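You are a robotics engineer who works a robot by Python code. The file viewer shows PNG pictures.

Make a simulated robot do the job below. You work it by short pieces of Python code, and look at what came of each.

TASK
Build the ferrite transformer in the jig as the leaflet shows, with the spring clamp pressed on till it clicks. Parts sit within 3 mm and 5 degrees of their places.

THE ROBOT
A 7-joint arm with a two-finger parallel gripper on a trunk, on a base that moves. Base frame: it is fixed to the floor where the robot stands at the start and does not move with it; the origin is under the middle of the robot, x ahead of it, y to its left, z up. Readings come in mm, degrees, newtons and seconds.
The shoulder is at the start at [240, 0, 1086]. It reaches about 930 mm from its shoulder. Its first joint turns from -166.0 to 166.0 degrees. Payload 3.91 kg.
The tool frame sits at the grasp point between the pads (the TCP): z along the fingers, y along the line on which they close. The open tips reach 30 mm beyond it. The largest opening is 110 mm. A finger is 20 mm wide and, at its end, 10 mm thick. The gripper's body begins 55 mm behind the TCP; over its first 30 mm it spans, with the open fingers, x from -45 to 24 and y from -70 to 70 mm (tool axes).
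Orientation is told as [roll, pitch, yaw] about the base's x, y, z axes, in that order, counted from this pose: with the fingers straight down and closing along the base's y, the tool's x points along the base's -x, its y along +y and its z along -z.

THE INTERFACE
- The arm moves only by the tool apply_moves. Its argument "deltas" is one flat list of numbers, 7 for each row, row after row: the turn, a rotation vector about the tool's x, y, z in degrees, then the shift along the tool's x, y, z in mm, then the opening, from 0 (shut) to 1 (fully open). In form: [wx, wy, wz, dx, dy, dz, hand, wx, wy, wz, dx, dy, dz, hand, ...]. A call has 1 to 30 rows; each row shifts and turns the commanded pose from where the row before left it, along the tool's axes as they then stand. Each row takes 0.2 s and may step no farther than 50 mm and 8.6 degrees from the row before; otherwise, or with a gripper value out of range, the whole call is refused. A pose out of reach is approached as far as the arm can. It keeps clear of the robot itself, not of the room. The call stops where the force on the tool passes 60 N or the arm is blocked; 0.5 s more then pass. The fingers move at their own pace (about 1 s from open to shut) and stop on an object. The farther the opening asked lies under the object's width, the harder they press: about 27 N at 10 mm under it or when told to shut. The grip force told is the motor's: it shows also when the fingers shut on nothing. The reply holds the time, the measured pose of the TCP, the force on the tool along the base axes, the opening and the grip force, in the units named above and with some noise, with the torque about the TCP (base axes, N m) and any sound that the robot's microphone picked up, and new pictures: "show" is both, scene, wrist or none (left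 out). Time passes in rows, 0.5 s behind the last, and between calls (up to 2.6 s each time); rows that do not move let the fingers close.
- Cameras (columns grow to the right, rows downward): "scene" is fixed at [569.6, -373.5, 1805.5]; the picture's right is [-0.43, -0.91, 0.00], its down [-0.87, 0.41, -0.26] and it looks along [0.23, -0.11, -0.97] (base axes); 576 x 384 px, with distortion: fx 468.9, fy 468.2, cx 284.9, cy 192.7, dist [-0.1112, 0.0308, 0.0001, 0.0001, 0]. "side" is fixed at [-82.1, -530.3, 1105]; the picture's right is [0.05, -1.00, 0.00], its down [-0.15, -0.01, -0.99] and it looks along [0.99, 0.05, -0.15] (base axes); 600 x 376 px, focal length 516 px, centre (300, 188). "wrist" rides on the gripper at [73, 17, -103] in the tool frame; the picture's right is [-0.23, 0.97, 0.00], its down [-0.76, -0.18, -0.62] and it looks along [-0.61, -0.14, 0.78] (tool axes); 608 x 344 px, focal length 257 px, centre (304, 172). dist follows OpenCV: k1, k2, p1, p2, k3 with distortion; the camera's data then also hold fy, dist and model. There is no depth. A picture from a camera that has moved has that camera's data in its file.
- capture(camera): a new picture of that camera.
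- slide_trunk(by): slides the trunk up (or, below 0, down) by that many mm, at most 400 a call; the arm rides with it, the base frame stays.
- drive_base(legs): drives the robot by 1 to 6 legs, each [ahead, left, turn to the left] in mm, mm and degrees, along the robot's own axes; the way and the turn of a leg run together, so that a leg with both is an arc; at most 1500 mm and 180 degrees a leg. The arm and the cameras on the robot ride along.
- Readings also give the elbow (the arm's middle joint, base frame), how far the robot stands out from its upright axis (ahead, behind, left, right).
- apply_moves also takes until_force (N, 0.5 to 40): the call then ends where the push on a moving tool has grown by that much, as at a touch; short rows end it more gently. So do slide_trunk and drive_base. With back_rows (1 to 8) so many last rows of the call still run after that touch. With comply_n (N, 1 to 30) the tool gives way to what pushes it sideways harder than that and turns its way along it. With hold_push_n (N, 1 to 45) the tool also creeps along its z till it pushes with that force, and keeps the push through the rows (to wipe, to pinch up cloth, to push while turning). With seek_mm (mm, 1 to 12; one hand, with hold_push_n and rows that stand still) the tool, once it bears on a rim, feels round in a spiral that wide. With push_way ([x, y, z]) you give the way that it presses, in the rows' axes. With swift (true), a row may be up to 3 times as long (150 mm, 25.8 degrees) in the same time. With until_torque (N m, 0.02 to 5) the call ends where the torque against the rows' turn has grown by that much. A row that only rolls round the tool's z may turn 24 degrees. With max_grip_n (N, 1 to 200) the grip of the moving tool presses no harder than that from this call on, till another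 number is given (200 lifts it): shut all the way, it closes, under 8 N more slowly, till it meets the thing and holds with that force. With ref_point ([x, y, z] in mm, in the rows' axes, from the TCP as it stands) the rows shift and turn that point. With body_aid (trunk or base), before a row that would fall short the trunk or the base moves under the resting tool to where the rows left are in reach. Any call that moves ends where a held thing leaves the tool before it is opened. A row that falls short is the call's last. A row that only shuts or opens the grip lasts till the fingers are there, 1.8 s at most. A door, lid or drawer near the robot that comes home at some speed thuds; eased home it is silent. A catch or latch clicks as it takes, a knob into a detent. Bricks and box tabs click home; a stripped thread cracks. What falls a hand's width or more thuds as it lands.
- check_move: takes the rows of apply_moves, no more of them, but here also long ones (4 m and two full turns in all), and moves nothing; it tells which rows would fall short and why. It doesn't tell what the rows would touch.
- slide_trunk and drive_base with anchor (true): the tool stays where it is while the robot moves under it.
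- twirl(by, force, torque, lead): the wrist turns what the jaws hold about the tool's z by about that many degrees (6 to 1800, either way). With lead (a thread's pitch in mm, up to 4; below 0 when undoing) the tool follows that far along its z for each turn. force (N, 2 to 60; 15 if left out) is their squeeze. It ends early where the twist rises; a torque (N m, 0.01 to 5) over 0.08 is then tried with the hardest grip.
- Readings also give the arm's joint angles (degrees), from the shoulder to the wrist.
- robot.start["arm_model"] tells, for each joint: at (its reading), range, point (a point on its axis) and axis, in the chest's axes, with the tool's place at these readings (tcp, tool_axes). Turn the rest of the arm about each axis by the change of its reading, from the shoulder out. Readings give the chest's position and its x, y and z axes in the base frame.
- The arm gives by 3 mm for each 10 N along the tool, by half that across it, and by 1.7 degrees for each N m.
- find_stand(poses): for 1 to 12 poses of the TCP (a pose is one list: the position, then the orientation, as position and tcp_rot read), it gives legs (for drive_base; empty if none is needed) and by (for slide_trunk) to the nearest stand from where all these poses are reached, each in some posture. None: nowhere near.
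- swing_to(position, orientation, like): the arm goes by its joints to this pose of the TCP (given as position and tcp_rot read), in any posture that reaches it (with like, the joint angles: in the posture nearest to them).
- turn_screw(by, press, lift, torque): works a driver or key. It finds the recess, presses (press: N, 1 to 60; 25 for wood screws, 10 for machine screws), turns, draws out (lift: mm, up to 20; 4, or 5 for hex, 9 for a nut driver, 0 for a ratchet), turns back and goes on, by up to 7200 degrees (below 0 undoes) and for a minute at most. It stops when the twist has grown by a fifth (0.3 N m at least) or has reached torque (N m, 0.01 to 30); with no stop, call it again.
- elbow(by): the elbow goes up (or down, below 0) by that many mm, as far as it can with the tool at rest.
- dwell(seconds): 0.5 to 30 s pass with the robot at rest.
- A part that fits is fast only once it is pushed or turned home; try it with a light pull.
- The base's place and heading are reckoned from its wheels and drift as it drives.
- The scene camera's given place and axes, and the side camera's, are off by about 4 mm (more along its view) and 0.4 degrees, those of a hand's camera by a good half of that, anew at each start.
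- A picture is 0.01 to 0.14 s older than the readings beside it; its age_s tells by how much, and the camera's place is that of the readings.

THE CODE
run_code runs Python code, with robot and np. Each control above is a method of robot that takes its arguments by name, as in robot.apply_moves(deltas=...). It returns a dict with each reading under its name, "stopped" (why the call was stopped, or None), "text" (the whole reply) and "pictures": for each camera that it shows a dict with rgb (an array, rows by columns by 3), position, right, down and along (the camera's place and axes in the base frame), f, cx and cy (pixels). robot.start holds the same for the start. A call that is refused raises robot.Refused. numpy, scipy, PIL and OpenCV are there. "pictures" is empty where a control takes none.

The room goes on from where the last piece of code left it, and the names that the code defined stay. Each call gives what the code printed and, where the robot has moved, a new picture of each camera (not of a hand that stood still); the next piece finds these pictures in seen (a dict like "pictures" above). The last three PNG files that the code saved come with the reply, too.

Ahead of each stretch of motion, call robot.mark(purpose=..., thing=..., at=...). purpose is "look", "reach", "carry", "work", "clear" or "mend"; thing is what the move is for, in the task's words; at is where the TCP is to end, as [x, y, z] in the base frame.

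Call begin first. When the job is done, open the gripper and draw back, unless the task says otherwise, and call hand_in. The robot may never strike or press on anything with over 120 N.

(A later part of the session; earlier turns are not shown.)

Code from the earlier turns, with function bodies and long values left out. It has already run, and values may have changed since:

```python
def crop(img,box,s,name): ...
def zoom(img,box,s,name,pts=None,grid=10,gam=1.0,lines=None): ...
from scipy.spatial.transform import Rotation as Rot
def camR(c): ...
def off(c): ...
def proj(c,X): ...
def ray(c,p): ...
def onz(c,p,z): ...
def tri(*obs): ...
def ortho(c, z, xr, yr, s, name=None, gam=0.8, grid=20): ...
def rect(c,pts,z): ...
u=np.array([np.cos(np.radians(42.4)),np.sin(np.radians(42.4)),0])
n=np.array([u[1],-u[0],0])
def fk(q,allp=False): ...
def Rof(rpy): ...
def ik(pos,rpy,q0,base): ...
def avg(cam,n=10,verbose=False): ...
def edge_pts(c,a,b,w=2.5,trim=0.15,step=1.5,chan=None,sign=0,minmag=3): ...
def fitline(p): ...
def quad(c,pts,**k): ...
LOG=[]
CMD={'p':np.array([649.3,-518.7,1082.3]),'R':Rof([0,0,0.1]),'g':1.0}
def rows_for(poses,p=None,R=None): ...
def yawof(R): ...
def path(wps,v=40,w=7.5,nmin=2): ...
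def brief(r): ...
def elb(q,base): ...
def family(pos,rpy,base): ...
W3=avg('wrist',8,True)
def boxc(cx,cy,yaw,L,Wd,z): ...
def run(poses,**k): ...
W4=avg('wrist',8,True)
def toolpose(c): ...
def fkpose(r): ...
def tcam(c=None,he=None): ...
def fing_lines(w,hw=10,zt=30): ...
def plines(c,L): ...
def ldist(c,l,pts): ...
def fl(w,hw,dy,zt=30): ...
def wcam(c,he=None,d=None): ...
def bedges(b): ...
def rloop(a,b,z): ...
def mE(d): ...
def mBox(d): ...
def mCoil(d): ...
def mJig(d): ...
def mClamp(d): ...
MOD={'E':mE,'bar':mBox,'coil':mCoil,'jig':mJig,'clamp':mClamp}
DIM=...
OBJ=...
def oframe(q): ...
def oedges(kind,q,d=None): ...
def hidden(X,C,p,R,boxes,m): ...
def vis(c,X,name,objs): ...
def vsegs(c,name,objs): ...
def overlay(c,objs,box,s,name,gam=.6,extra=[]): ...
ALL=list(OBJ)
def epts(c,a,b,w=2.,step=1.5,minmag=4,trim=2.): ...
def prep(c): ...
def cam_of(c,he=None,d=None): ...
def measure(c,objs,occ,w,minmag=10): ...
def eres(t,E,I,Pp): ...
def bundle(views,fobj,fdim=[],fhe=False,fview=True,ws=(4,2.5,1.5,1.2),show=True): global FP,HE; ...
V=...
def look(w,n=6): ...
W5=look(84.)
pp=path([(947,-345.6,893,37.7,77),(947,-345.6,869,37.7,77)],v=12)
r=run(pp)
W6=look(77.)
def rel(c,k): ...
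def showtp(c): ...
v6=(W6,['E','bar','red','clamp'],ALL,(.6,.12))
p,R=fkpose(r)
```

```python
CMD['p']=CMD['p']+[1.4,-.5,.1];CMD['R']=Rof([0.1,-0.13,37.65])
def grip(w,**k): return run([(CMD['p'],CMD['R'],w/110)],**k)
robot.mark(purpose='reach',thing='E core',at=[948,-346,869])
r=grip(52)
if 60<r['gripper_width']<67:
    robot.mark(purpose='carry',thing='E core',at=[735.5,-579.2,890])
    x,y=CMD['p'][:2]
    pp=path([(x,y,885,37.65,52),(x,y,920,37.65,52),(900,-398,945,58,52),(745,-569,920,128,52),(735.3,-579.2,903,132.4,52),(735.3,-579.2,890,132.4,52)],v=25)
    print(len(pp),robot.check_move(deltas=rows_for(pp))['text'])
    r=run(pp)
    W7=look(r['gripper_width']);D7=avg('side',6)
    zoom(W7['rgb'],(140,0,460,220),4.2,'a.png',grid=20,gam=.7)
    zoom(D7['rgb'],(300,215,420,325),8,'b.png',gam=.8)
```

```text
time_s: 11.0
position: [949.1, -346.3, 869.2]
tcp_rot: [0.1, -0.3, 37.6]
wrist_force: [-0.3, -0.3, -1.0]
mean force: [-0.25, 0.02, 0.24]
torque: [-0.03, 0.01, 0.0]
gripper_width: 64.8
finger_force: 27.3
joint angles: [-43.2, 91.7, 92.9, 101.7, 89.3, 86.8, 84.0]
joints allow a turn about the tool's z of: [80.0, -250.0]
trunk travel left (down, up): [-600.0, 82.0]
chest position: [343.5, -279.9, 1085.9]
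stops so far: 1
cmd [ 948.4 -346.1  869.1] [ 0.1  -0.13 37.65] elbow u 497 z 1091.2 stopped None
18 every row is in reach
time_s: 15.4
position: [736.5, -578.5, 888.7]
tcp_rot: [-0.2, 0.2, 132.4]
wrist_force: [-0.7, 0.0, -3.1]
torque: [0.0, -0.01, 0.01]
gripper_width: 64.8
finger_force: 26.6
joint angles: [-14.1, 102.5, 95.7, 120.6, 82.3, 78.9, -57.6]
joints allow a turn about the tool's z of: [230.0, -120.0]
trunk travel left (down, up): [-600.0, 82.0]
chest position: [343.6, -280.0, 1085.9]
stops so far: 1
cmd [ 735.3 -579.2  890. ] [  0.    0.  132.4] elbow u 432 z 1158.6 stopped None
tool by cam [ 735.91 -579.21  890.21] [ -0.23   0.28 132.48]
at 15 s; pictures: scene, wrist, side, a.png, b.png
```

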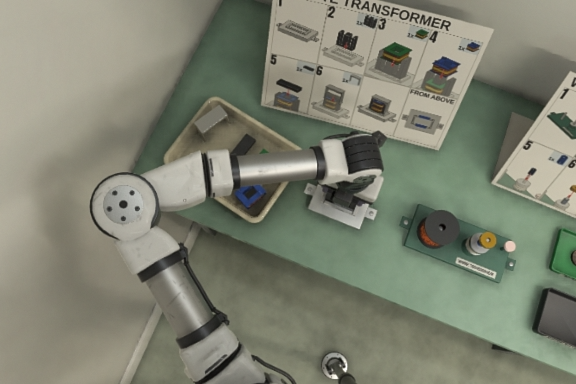

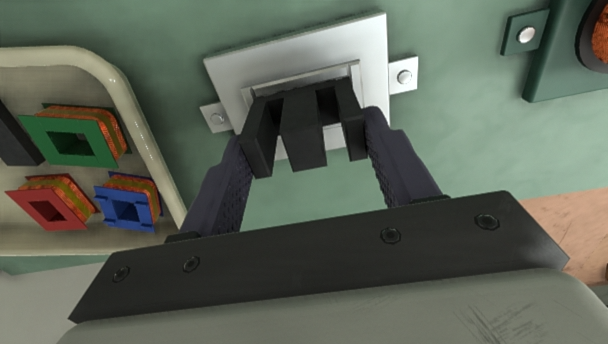

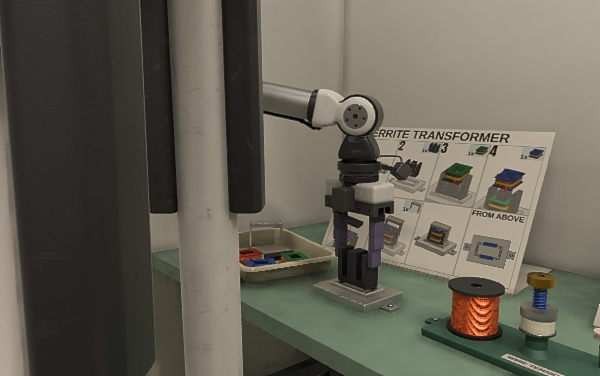

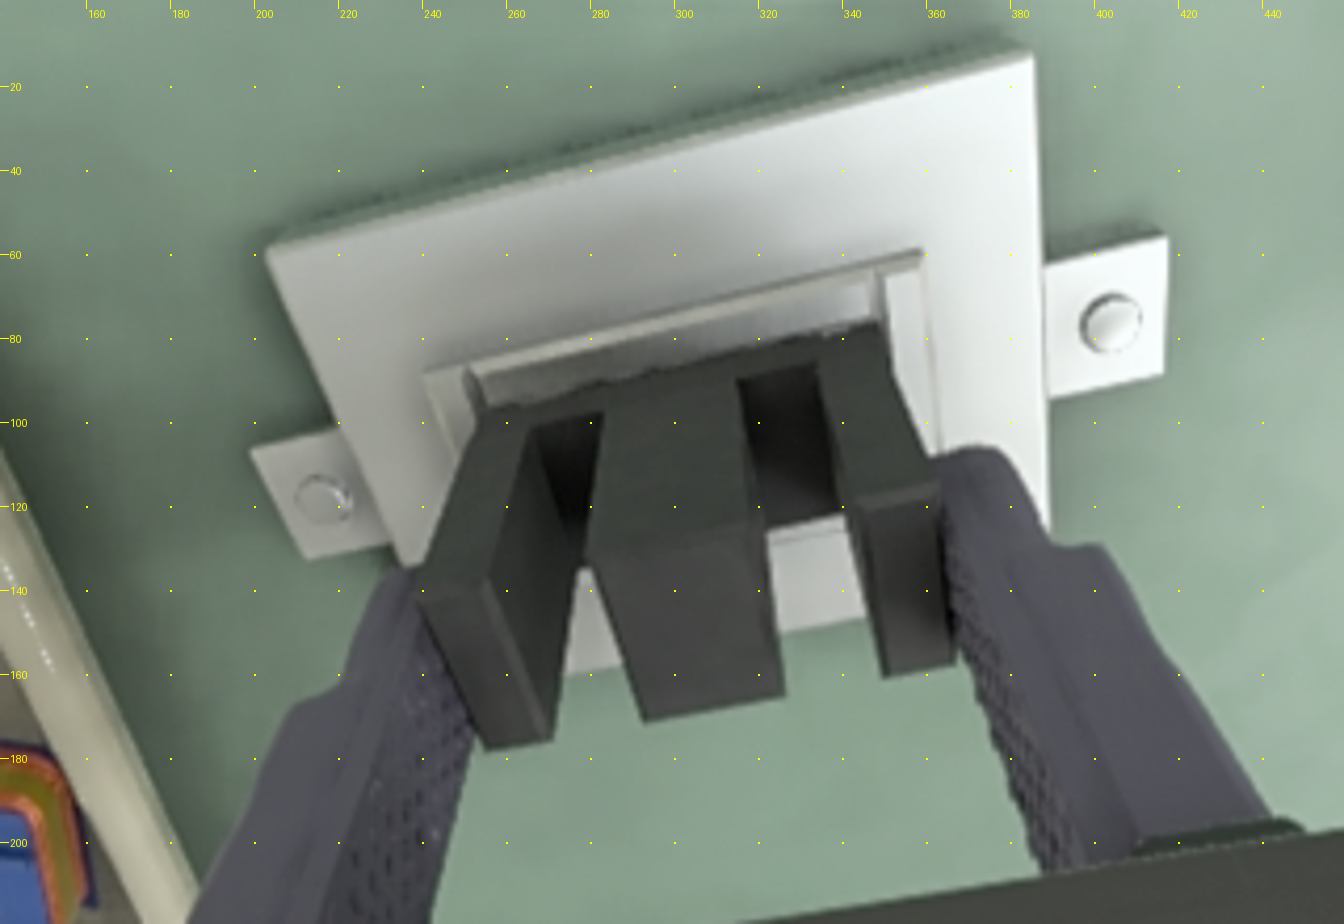

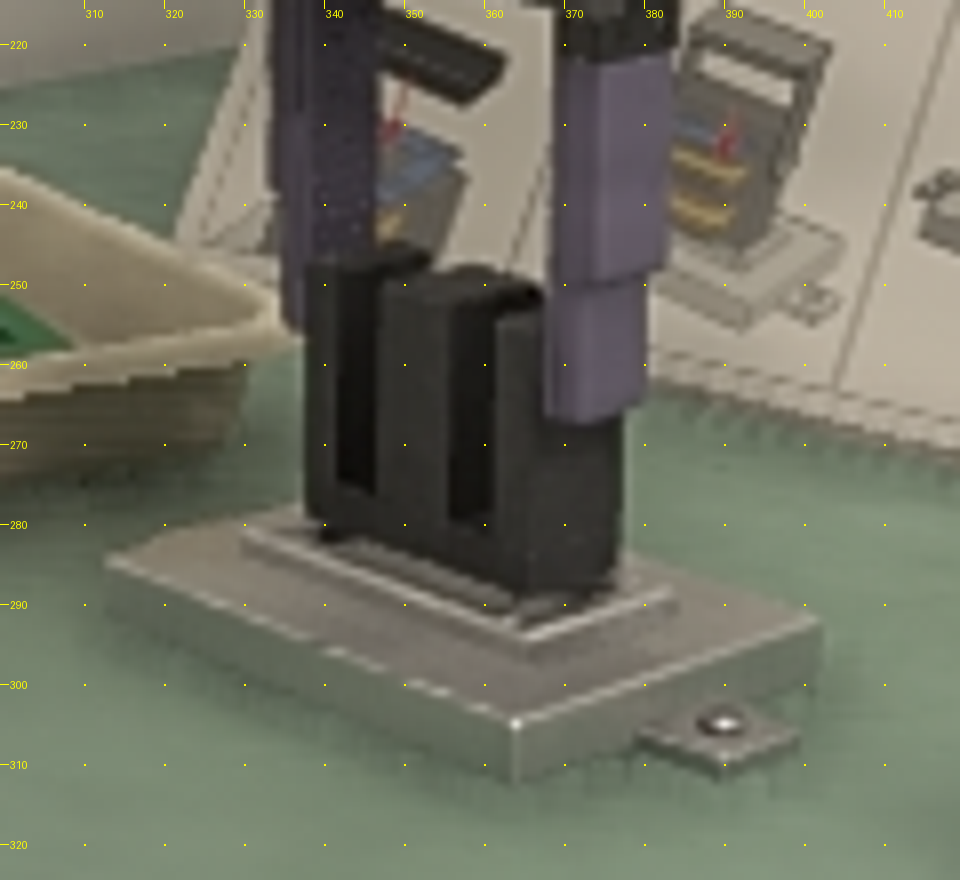

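```python
def mJig(d):
    a,b,ta,tb,tz,ra,rb,rz=d[0]/2,d[1]/2,d[2]/2,d[3]/2,d[4],d[5]/2,d[6]/2,d[7]
    E=rloop(a,b,0)+rloop(ta,tb,-tz)+rloop(ra,rb,rz)
    return E,[(-a,a,-b,b,-12,0),(-ra,ra,-rb,rb,0,rz)]
MOD['jig']=mJig;DIM['jig']=np.array([119.1,89.1,160,22,9,78,40,4.])
def held(c,name,kind,off,yawoff):
    p,R=cam_of(c)['tp'];OBJ[name]=(kind,np.r_[p+R@np.array(off),yawof(R)[2]+yawoff,0,0])
held(W7,'E2','E',[0.8,0,13.65],-90)
v7=(W7,['E2','jig','green','red','blue'],['E2','jig','green','red','blue'],(.6,.12))
V.append(v7)
bundle(V,ALL+['E2'],[],False,ws=(3,2),show=False)
bundle(V,ALL+['E2'],list(DIM),True,ws=(1.5,1.2))
showtp(W7);print(rel(W7,'E2')[0],rel(W6,'E')[0])
overlay(cam_of(W7),v7[1],(180,0,440,200),5,'a.png')
overlay(cam_of(W3),ALL,(265,10,420,130),8,'b.png')
```

```text
n 5998 med 0.15
jig [ 735.93 -579.7   812.62   42.34] +- [0.4  0.4  0.82 0.11]
E [ 947.71 -346.06  856.34  127.62] +- [0.58 0.46 0.9  0.15]
bar [ 939.46 -435.39  811.14  118.93] +- [0.51 0.4  0.89 0.16]
green [ 878.66 -468.02  824.    114.96] +- [0.43 0.37 0.81 0.34]
blue [ 833.37 -408.3   824.26   16.58] +- [0.41 0.39 0.82 0.33]
red [ 897.79 -371.78  824.13   33.94] +- [0.45 0.41 0.83 0.2 ]
clamp [1011.65 -396.46  861.02  103.26] +- [1.18 0.47 1.22 0.39]
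E2 [ 736.63 -580.05  876.42   42.36   -0.78   -0.27] +- [0.44 0.5  0.95 0.19 0.26 0.16]
dim E [64.9  26.85 53.99 20.05  9.98  9.07] +- [0.31 0.16 0.34 0.13 0.07 0.32]
dim bar [64.63 27.07  8.39] +- [0.24 0.12 0.31]
dim coil [43.76 53.88 20.4  27.62 21.56] +- [0.15 0.16 0.14 0.12 0.34]
dim jig [119.01  89.23 163.58  23.72   8.41  79.72  41.77   5.69] +- [0.29 0.22 0.44 0.22 0.29 0.29 0.28 0.31]
dim clamp [69.25 30.51] +- [0.59 0.36]
HE [ 2.02  0.    1.15 -0.15  0.21  0.19] [9.79 0.9 ] +- [0.37 0.22 0.59 0.06 0.08 0.09 0.11 0.19]
views
  [ 1.39  1.13  0.11 -0.01 -0.08  0.06]
  [ 1.15  0.6   0.07 -0.04 -0.09  0.08]
  [ 0.13 -0.16  0.41 -0.02 -0.02  0.01]
  [ 0.51 -0.53 -0.28 -0.02  0.01 -0.08]
  [-0.84  0.5   0.24 -0.08  0.05  0.03]
  [-0.03  0.04 -0.64 -0.09 -0.01 -0.09]
tool by vision [ 735.88 -579.17  889.58] [ -0.18   0.36 132.39]
[ 1.07  0.09 13.17] [ 1.06  1.01 13.3 ]
at 15 s; pictures: a.png, b.png
```

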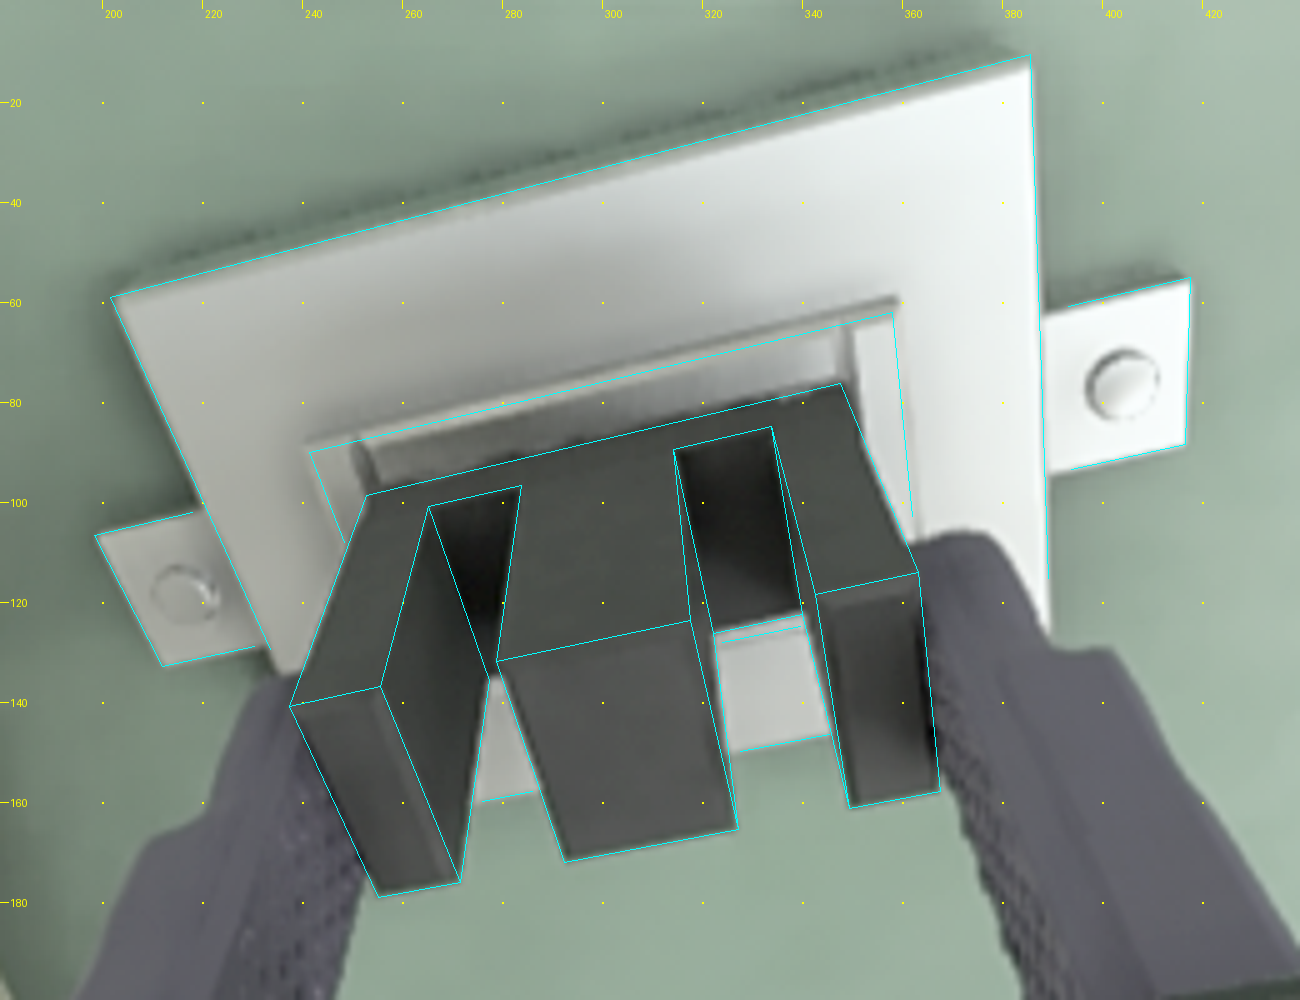

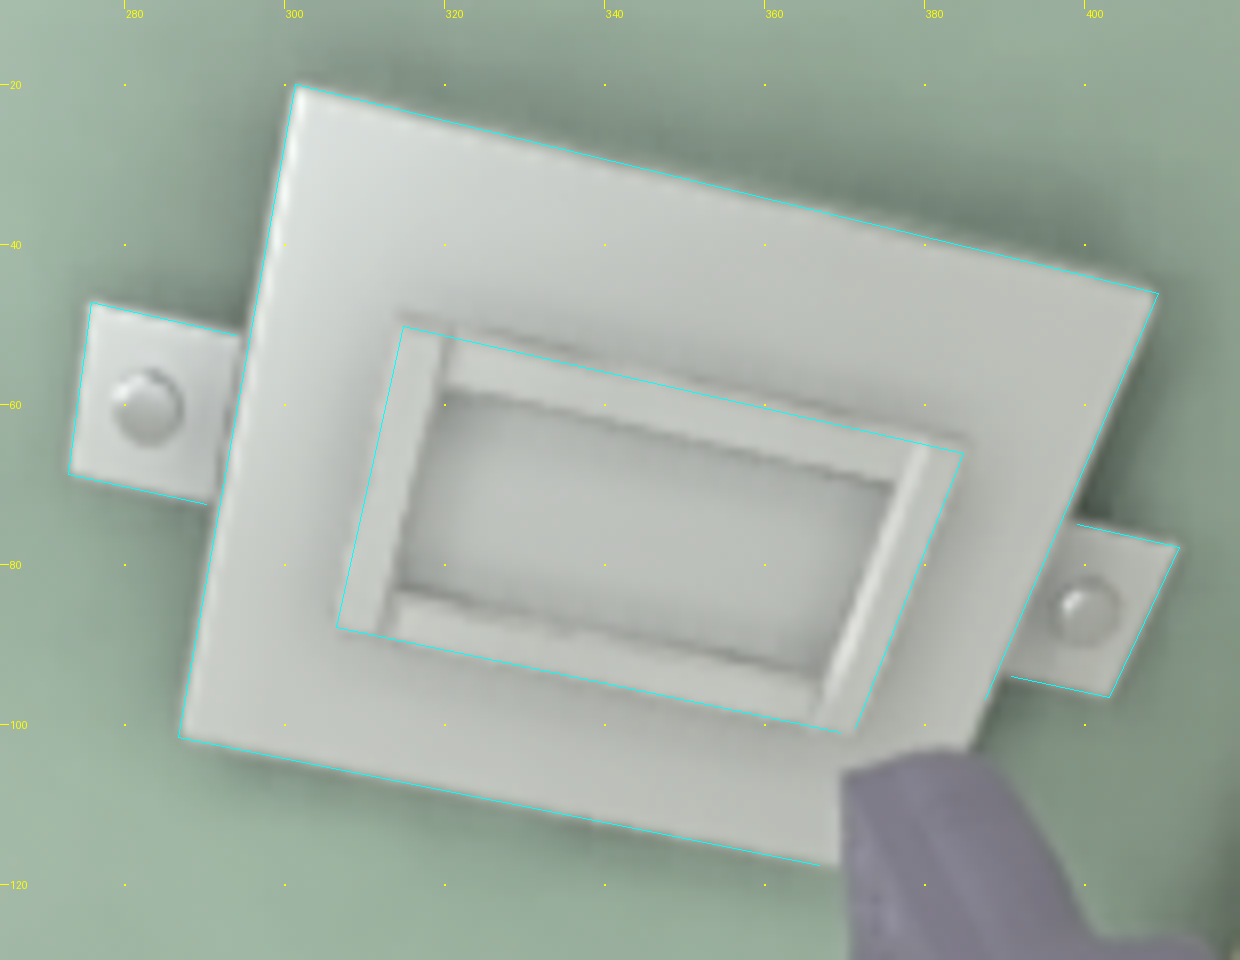

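```python
def line(dvs,g=None,dyaw=0):
    p=CMD['p'].copy();out=[]
    for i,d in enumerate(dvs):
        p=p+d;out.append((p,Rot.from_euler('z',dyaw,degrees=True).as_matrix()@CMD['R'],CMD['g'] if g is None else g/110))
    return out
Z=np.array([0,0,1.])
robot.mark(purpose='carry',thing='E core',at=[735,-578.5,880])
r=run(line([-1.0*n-.2*u-2*Z]+[-2*Z]*3+[-1*Z]*5),until_force=6)
W8=look(r['gripper_width']);D8=avg('side',6)
held(W8,'E3','E',[1.06,0,13.2],-90)
v8=(W8,['E3','jig','green','red','blue'],['E3','jig','green','red','blue'],(.6,.12))
bundle([v8],['E3'],ws=(3,2,1.2));showtp(W8);print(rel(W8,'E3')[0],OBJ['jig'])
zoom(W8['rgb'],(160,0,460,220),4.2,'a.png',grid=20,gam=.7)
zoom(D8['rgb'],(300,215,420,325),8,'b.png',gam=.8)
```

```text
time_s: 16.8
position: [735.5, -579.6, 887.1]
tcp_rot: [-0.1, 0.2, 132.5]
wrist_force: [-1.3, -1.5, -2.2]
torque: [-0.03, 0.01, 0.01]
gripper_width: 64.8
finger_force: 27.0
joint angles: [-14.2, 102.3, 96.0, 120.7, 82.6, 78.6, -57.5]
joints allow a turn about the tool's z of: [230.0, -120.0]
trunk travel left (down, up): [-600.0, 82.0]
chest position: [343.5, -280.0, 1085.9]
stops so far: 1
stopped in row 4: the force on the tool changed by as much as was asked; the commanded pose now lies on the row's line, as far along as the tool got
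cmd [ 734.48 -578.6   877.  ] [  0.    0.  132.4] elbow u 432 z 1160.3 stopped stopped in row 4: the force on the tool changed by as much as was asked; the commanded pose now lies on the row's line, as far along as the tool got
tool by cam [ 735.85 -579.89  887.29] [ -0.06   0.33 132.47]
n 1385 med 0.23
E3 [ 737.43 -579.9   873.7    42.65   -1.92   -0.14] +- [0.16 0.18 0.25 0.16 0.23 0.15]
views
  [ 0.98  0.79 -0.49  0.04  0.02  0.23]
tool by vision [ 736.84 -579.09  886.8 ] [ -0.07   0.29 132.7 ]
[ 0.93  0.13 13.11] ('jig', array([ 735.93, -579.7 ,  812.62,   42.34]))
at 17 s; pictures: scene, wrist, side, a.png, b.png
```

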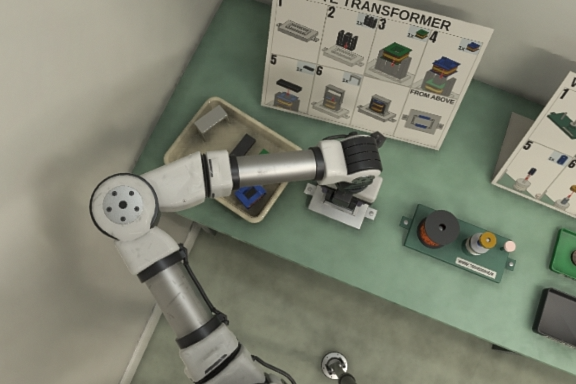

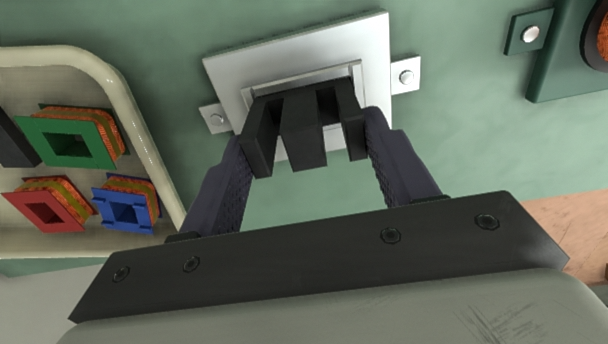

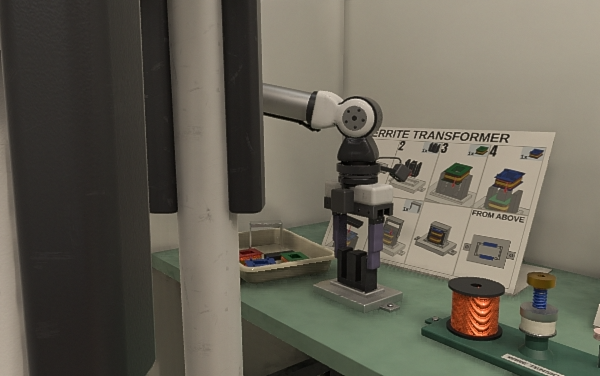

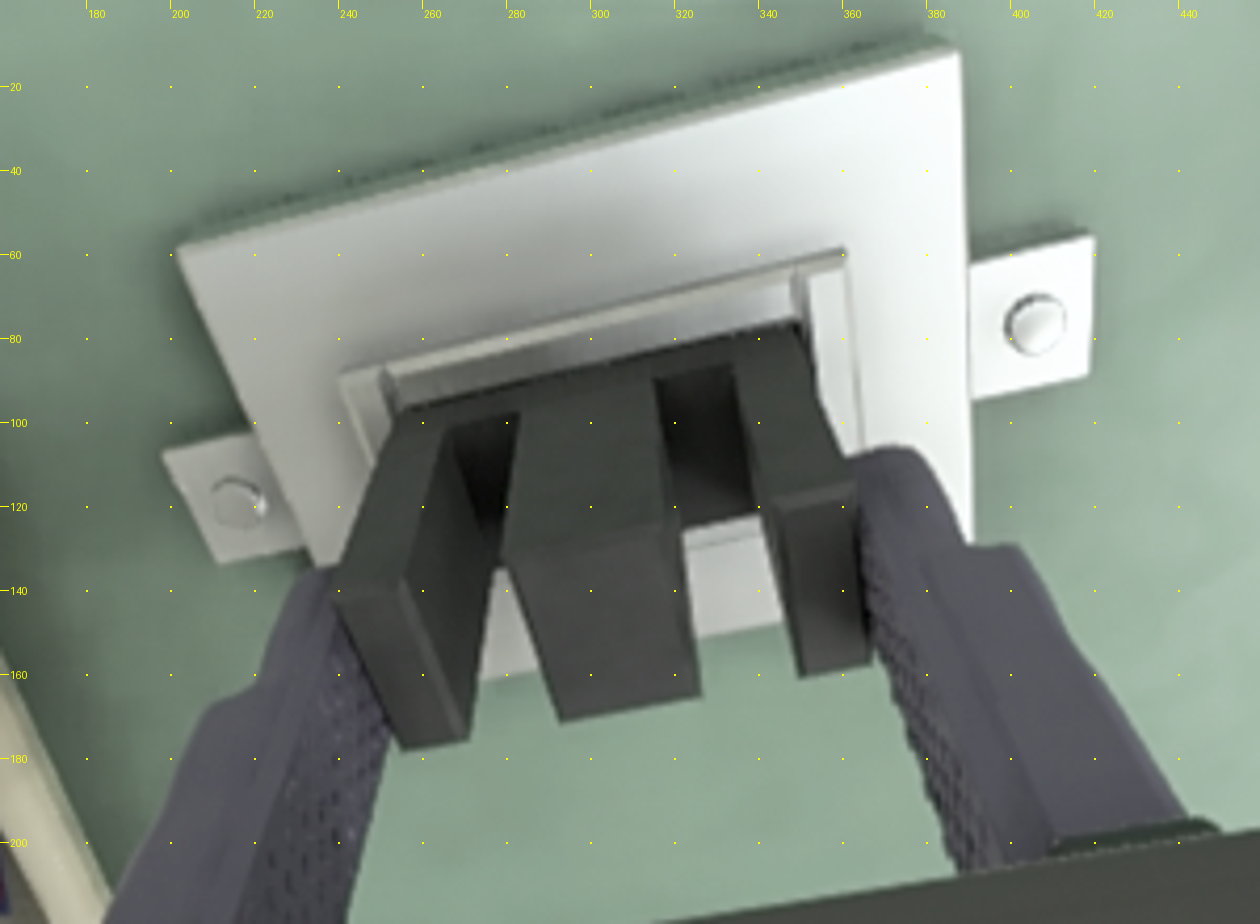

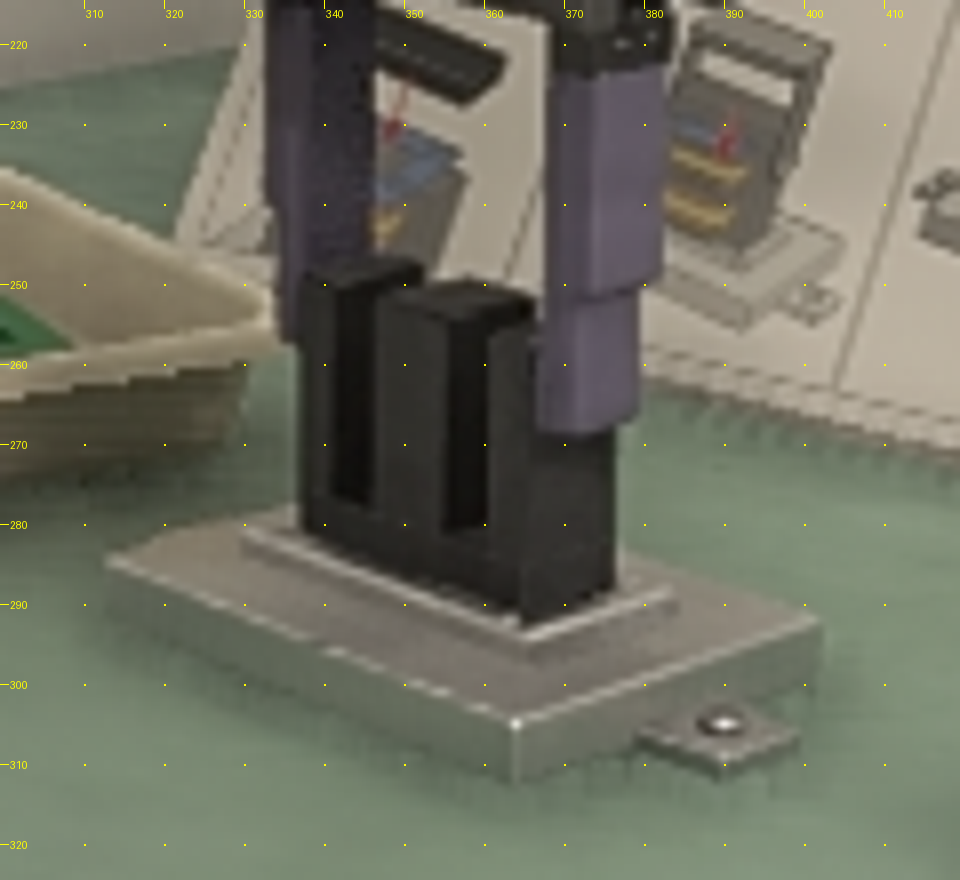

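```python
W8['d']=np.r_[np.array([735.9,-578.2,886.8])-toolpose(W8)[0],0,0,0]
held(W8,'E3','E',[1.06,0,13.2],-90)
bundle([(W8,['jig','green','red','blue'],v8[2],(2,.12))],[],ws=(1.5,1.2,1));p,R=showtp(W8)
def un(v): return np.array([v@u,v@n,v[2]])
print('foot-jig (u,n,z)',un(p+R@[1.3,0,67.2]-OBJ['jig'][1][:3]))
p,R=showtp(W7);print('before',un(p+R@[1.3,0,67.2]-OBJ['jig'][1][:3]))
a,B=rel(W6,'E');print(a+B@[0,0,-54])
for l in LOG[-2:]:
    p,R=fkpose(l[1]);print('fk',p,yawof(R))
overlay(cam_of(W8),v8[1],(180,0,440,200),5,'a.png')
zoom(W8['rgb'],(230,50,380,130),9,'b.png',gam=.8)
overlay(cam_of(W8),v8[1],(0,80,200,250),6,'c.png')
```

```text
n 916 med 0.19
views
  [ 0.19  1.84 -0.62 -0.02 -0.03 -0.06]
tool by vision [ 736.04 -578.05  886.67] [ -0.06   0.37 132.41]
foot-jig (u,n,z) [1.27 0.59 6.86]
tool by vision [ 735.88 -579.17  889.58] [ -0.18   0.36 132.39]
before [0.54 1.3  9.76]
[ 1.3  0.9 67.3]
fk [ 736.58 -579.03  890.43] [ -0.22   0.23 132.49]
fk [ 736.54 -578.51  887.84] [ -0.09   0.27 132.4 ]
at 17 s; pictures: a.png, b.png, c.png
```

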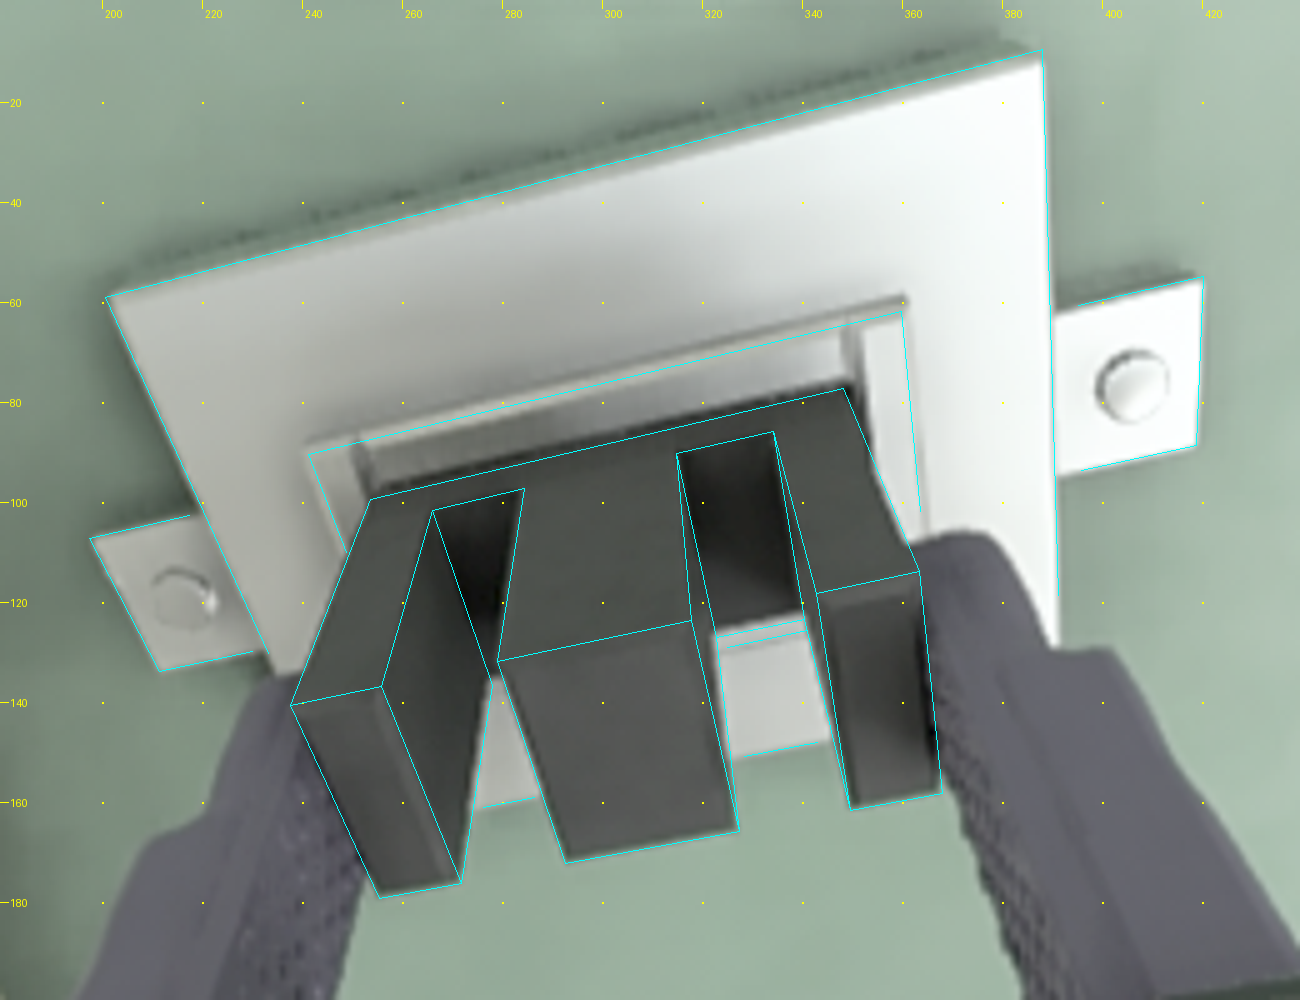

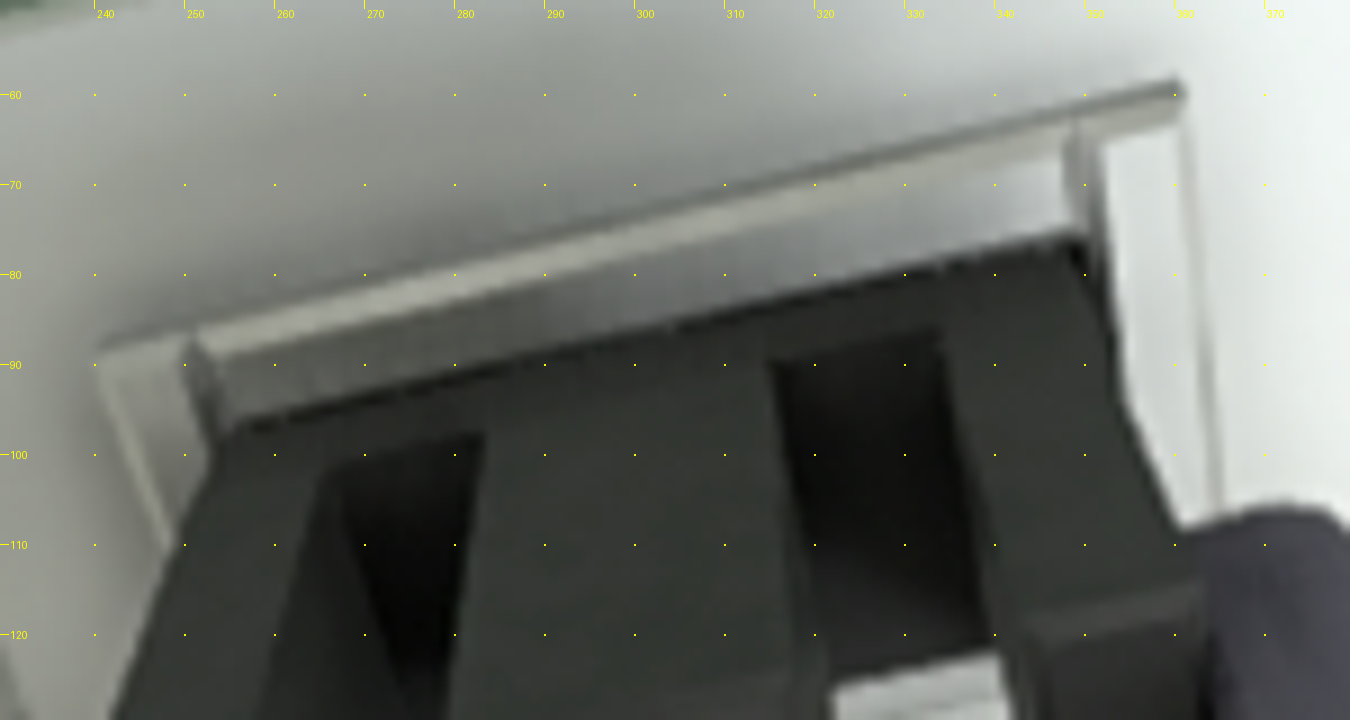

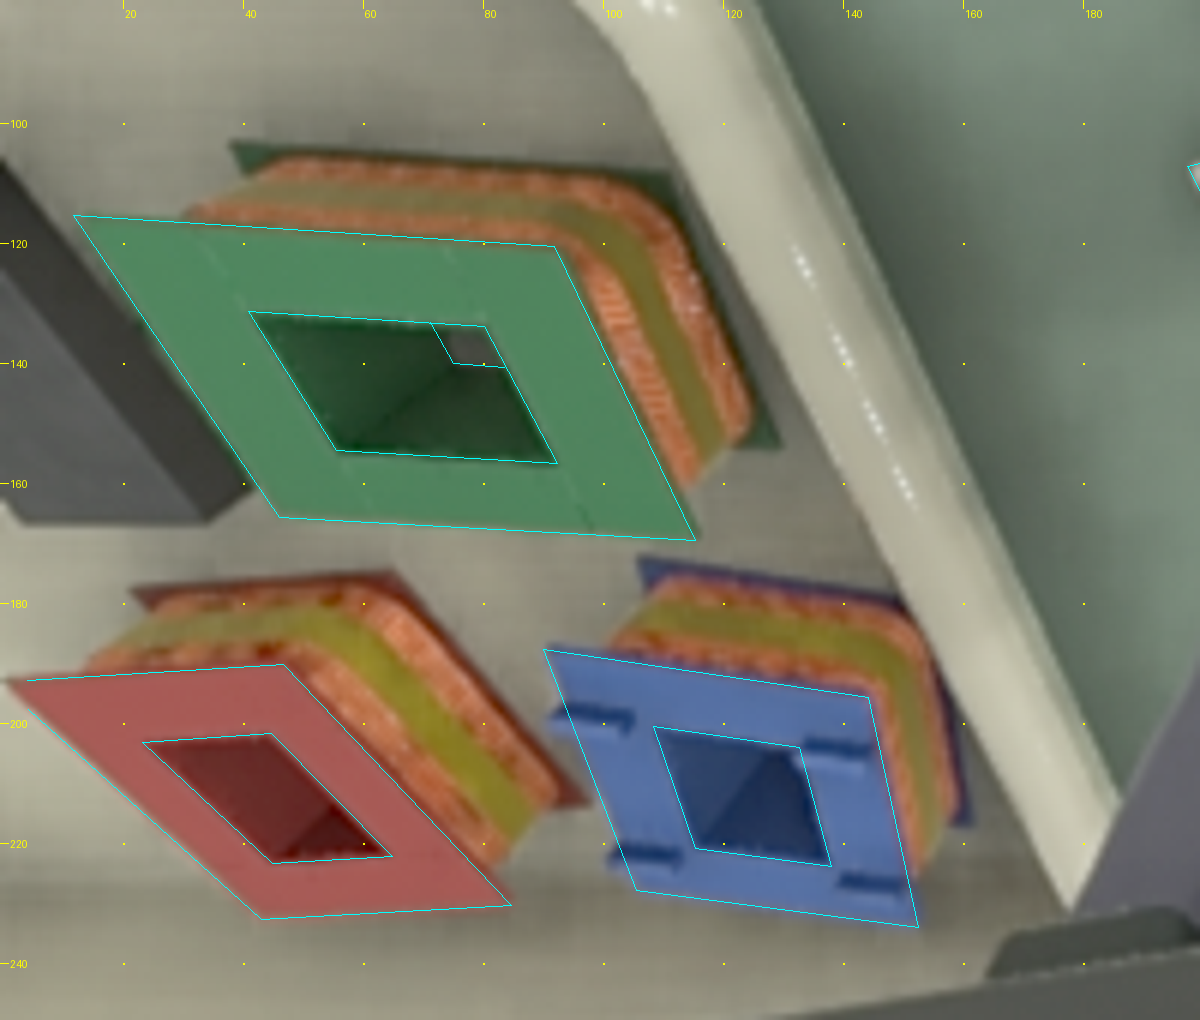

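```python
CMD['p'][2]=887.2
r=run(line([-1.3*u-.7*n,-.3*Z,-.7*Z]+[-1.5*Z]*6),until_force=7)
W9=look(r['gripper_width']);D9=avg('side',6)
def locate(c,objs,occ,guess=None,sg=(2,.12)):
    best=None
    for k,dv in enumerate([(0,0,0),(1,1,0),(-1,1,0),(1,-1,0),(-1,-1,0)]):
        c['d']=np.r_[np.array(dv,float),0,0,0]
        bundle([(c,objs,occ,sg)],[],ws=(2.5,1.5,1.2),show=False)
        M=measure(c,objs,occ,1.2);t=cam_of(c)
        e=np.concatenate([eres(t,oedges(*OBJ[k]),*M[k]) for k in M]);sc=np.exp(-(e/.3)**2).sum()
        if best is None or sc>best[0]: best=(sc,c['d'].copy(),np.median(np.abs(e)),len(e))
    c['d']=best[1];print('score %.0f med %.2f n %d'%(best[0],best[2],best[3]));return showtp(c)
held(W9,'E3','E',[1.06,0,13.2],-90)
p,R=locate(W9,['jig','green','red','blue'],v8[2])
print('foot-jig (u,n,z)',un(p+R@[1.3,0,67.2]-OBJ['jig'][1][:3]))
zoom(W9['rgb'],(160,0,460,220),4.2,'a.png',grid=20,gam=.7)
zoom(D9['rgb'],(300,215,420,325),8,'b.png',gam=.8)
```

```text
time_s: 19.1
position: [734.6, -578.2, 881.7]
tcp_rot: [0.0, 0.3, 132.4]
wrist_force: [-0.4, -0.7, -3.2]
torque: [0.01, 0.0, -0.02]
gripper_width: 64.8
finger_force: 27.3
joint angles: [-14.2, 101.9, 96.6, 121.1, 83.3, 78.1, -57.8]
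joints allow a turn about the tool's z of: [230.0, -120.0]
trunk travel left (down, up): [-601.0, 82.0]
chest position: [343.5, -280.0, 1085.8]
stops so far: 1
stopped in row 9: the force on the tool changed by as much as was asked; the commanded pose now lies on the row's line, as far along as the tool got
cmd [ 733.05 -578.96  877.2 ] [  0.    0.  132.4] elbow u 433 z 1156.3 stopped stopped in row 9: the force on the tool changed by as much as was asked; the commanded pose now lies on the row's line, as far along as the tool got
tool by cam [ 734.5  -577.75  881.54] [  0.08   0.34 132.46]
score 579 med 0.20 n 923
tool by vision [ 734.67 -577.6   881.45] [  0.09   0.4  132.38]
foot-jig (u,n,z) [ 0.38 -0.63  1.63]
at 19 s; pictures: scene, wrist, side, a.png, b.png
```

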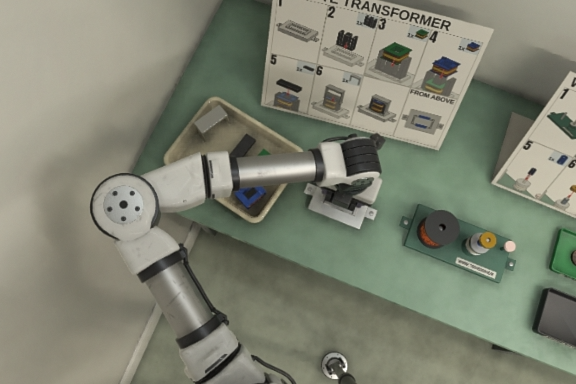

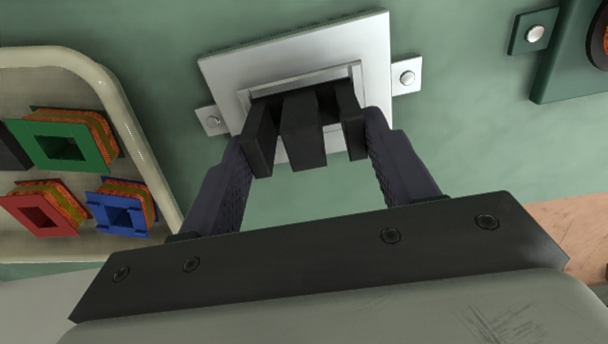

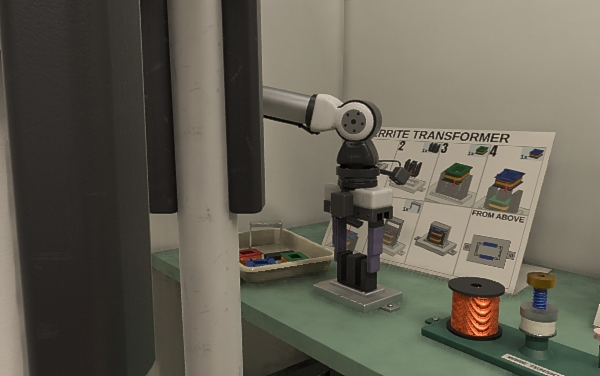

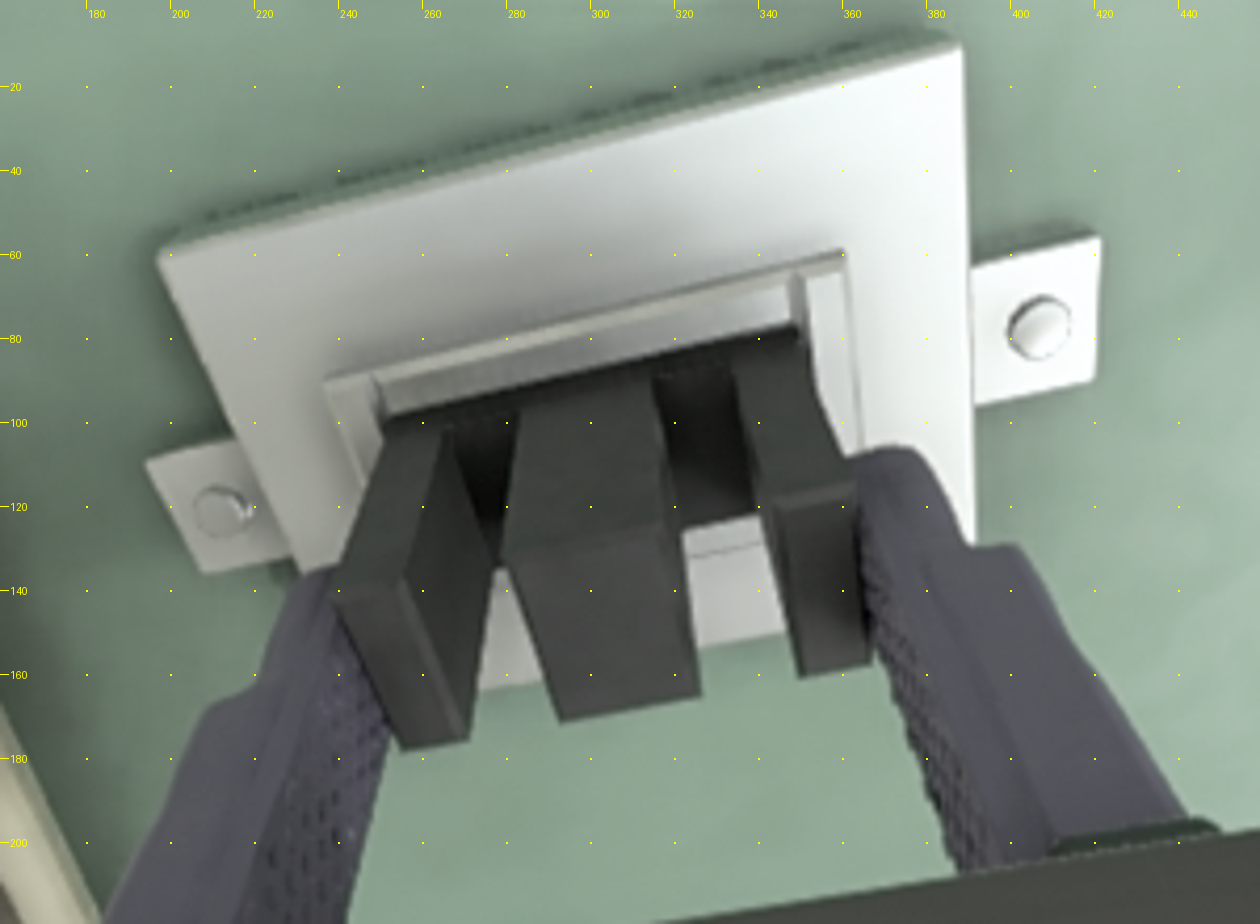

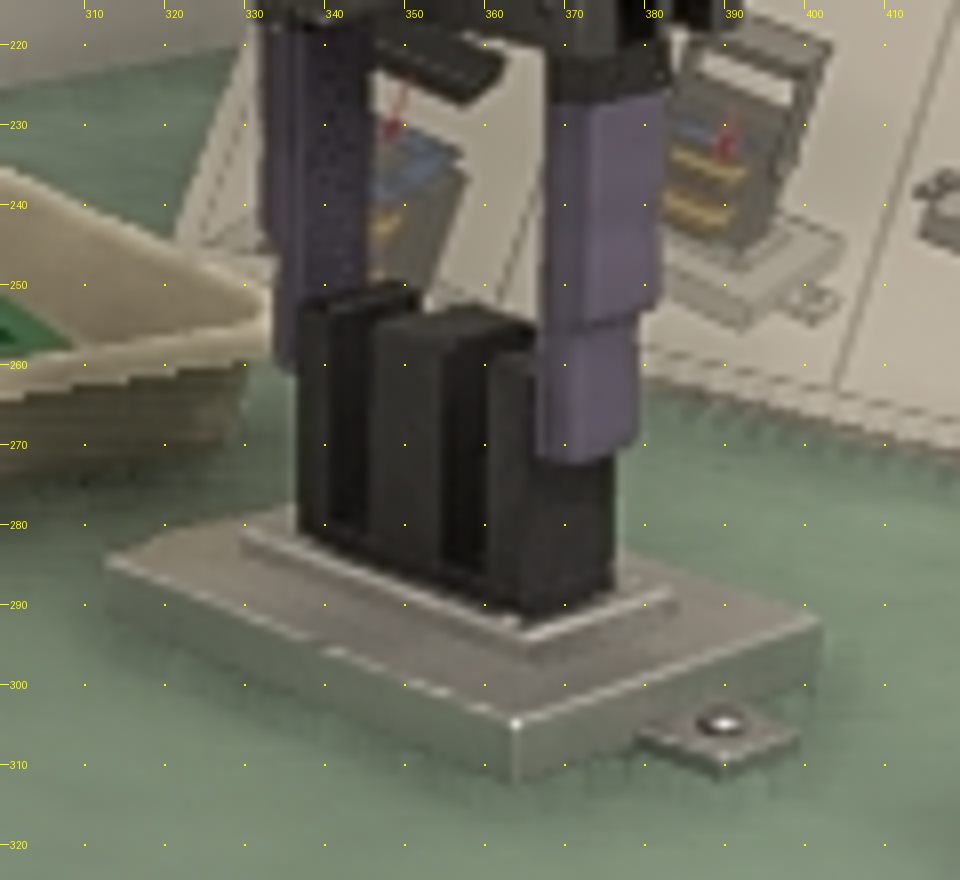

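```python
CMD['p'][2]=881.5
robot.mark(purpose='clear',thing='E core',at=[735,-578,910])
r=grip(74)
x,y=CMD['p'][:2];g=OBJ['green'][1];gx,gy=g[0]-1.0,g[1]-.4
robot.mark(purpose='reach',thing='green coil',at=[g[0],g[1],864])
pp=path([(x,y,893,132.4,74),(x,y,908,132.4,74),(800,-528,918,124,70),(gx,gy,890,g[3],66),(gx,gy,864,g[3],66)],v=22)
print(len(pp));r=run(pp)
W10=look(r['gripper_width']);D10=avg('side',6);S10=avg('scene',6)
OBJ['Ej']=('E',np.array([735.9,-579.3,867.3,42.35]))
NOW=['jig','Ej','green','blue','red','bar','clamp']
p,R=locate(W10,['jig','green','red','blue','bar'],NOW)
overlay(cam_of(W10),NOW,(0,0,608,260),2.4,'a.png')
zoom(D10['rgb'],(300,215,420,325),8,'b.png',gam=.8)
```

```text
time_s: 20.6
position: [734.4, -578.7, 881.7]
tcp_rot: [0.0, 0.3, 132.4]
wrist_force: [-0.4, 0.9, 0.6]
mean force: [-0.44, -0.6, -0.48]
torque: [0.02, 0.02, -0.02]
gripper_width: 73.8
finger_force: 0.0
joint angles: [-14.1, 101.9, 96.6, 121.0, 83.3, 78.1, -57.8]
joints allow a turn about the tool's z of: [230.0, -120.0]
trunk travel left (down, up): [-601.0, 82.0]
chest position: [343.5, -279.9, 1085.9]
stops so far: 1
cmd [ 733.05 -578.96  881.5 ] [  0.    0.  132.4] elbow u 433 z 1156.3 stopped None
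12
time_s: 23.3
position: [879.3, -467.1, 865.3]
tcp_rot: [0.0, 0.0, 115.4]
wrist_force: [-0.3, 0.5, -0.4]
torque: [0.01, -0.01, 0.01]
gripper_width: 67.8
finger_force: 0.1
joint angles: [-30.5, 97.9, 98.0, 109.2, 85.1, 79.9, -13.0]
joints allow a turn about the tool's z of: [180.0, -160.0]
trunk travel left (down, up): [-601.0, 82.0]
chest position: [343.5, -279.9, 1085.9]
stops so far: 1
cmd [ 877.66 -468.42  864.  ] [  0.     0.   114.96] elbow u 481 z 1131.0 stopped None
tool by cam [ 878.35 -467.48  864.19] [ -0.05   0.09 115.23]
score 435 med 0.20 n 768
tool by vision [ 879.27 -467.96  865.11] [  0.24   0.08 115.38]
at 23 s; pictures: scene, wrist, side, a.png, b.png
```

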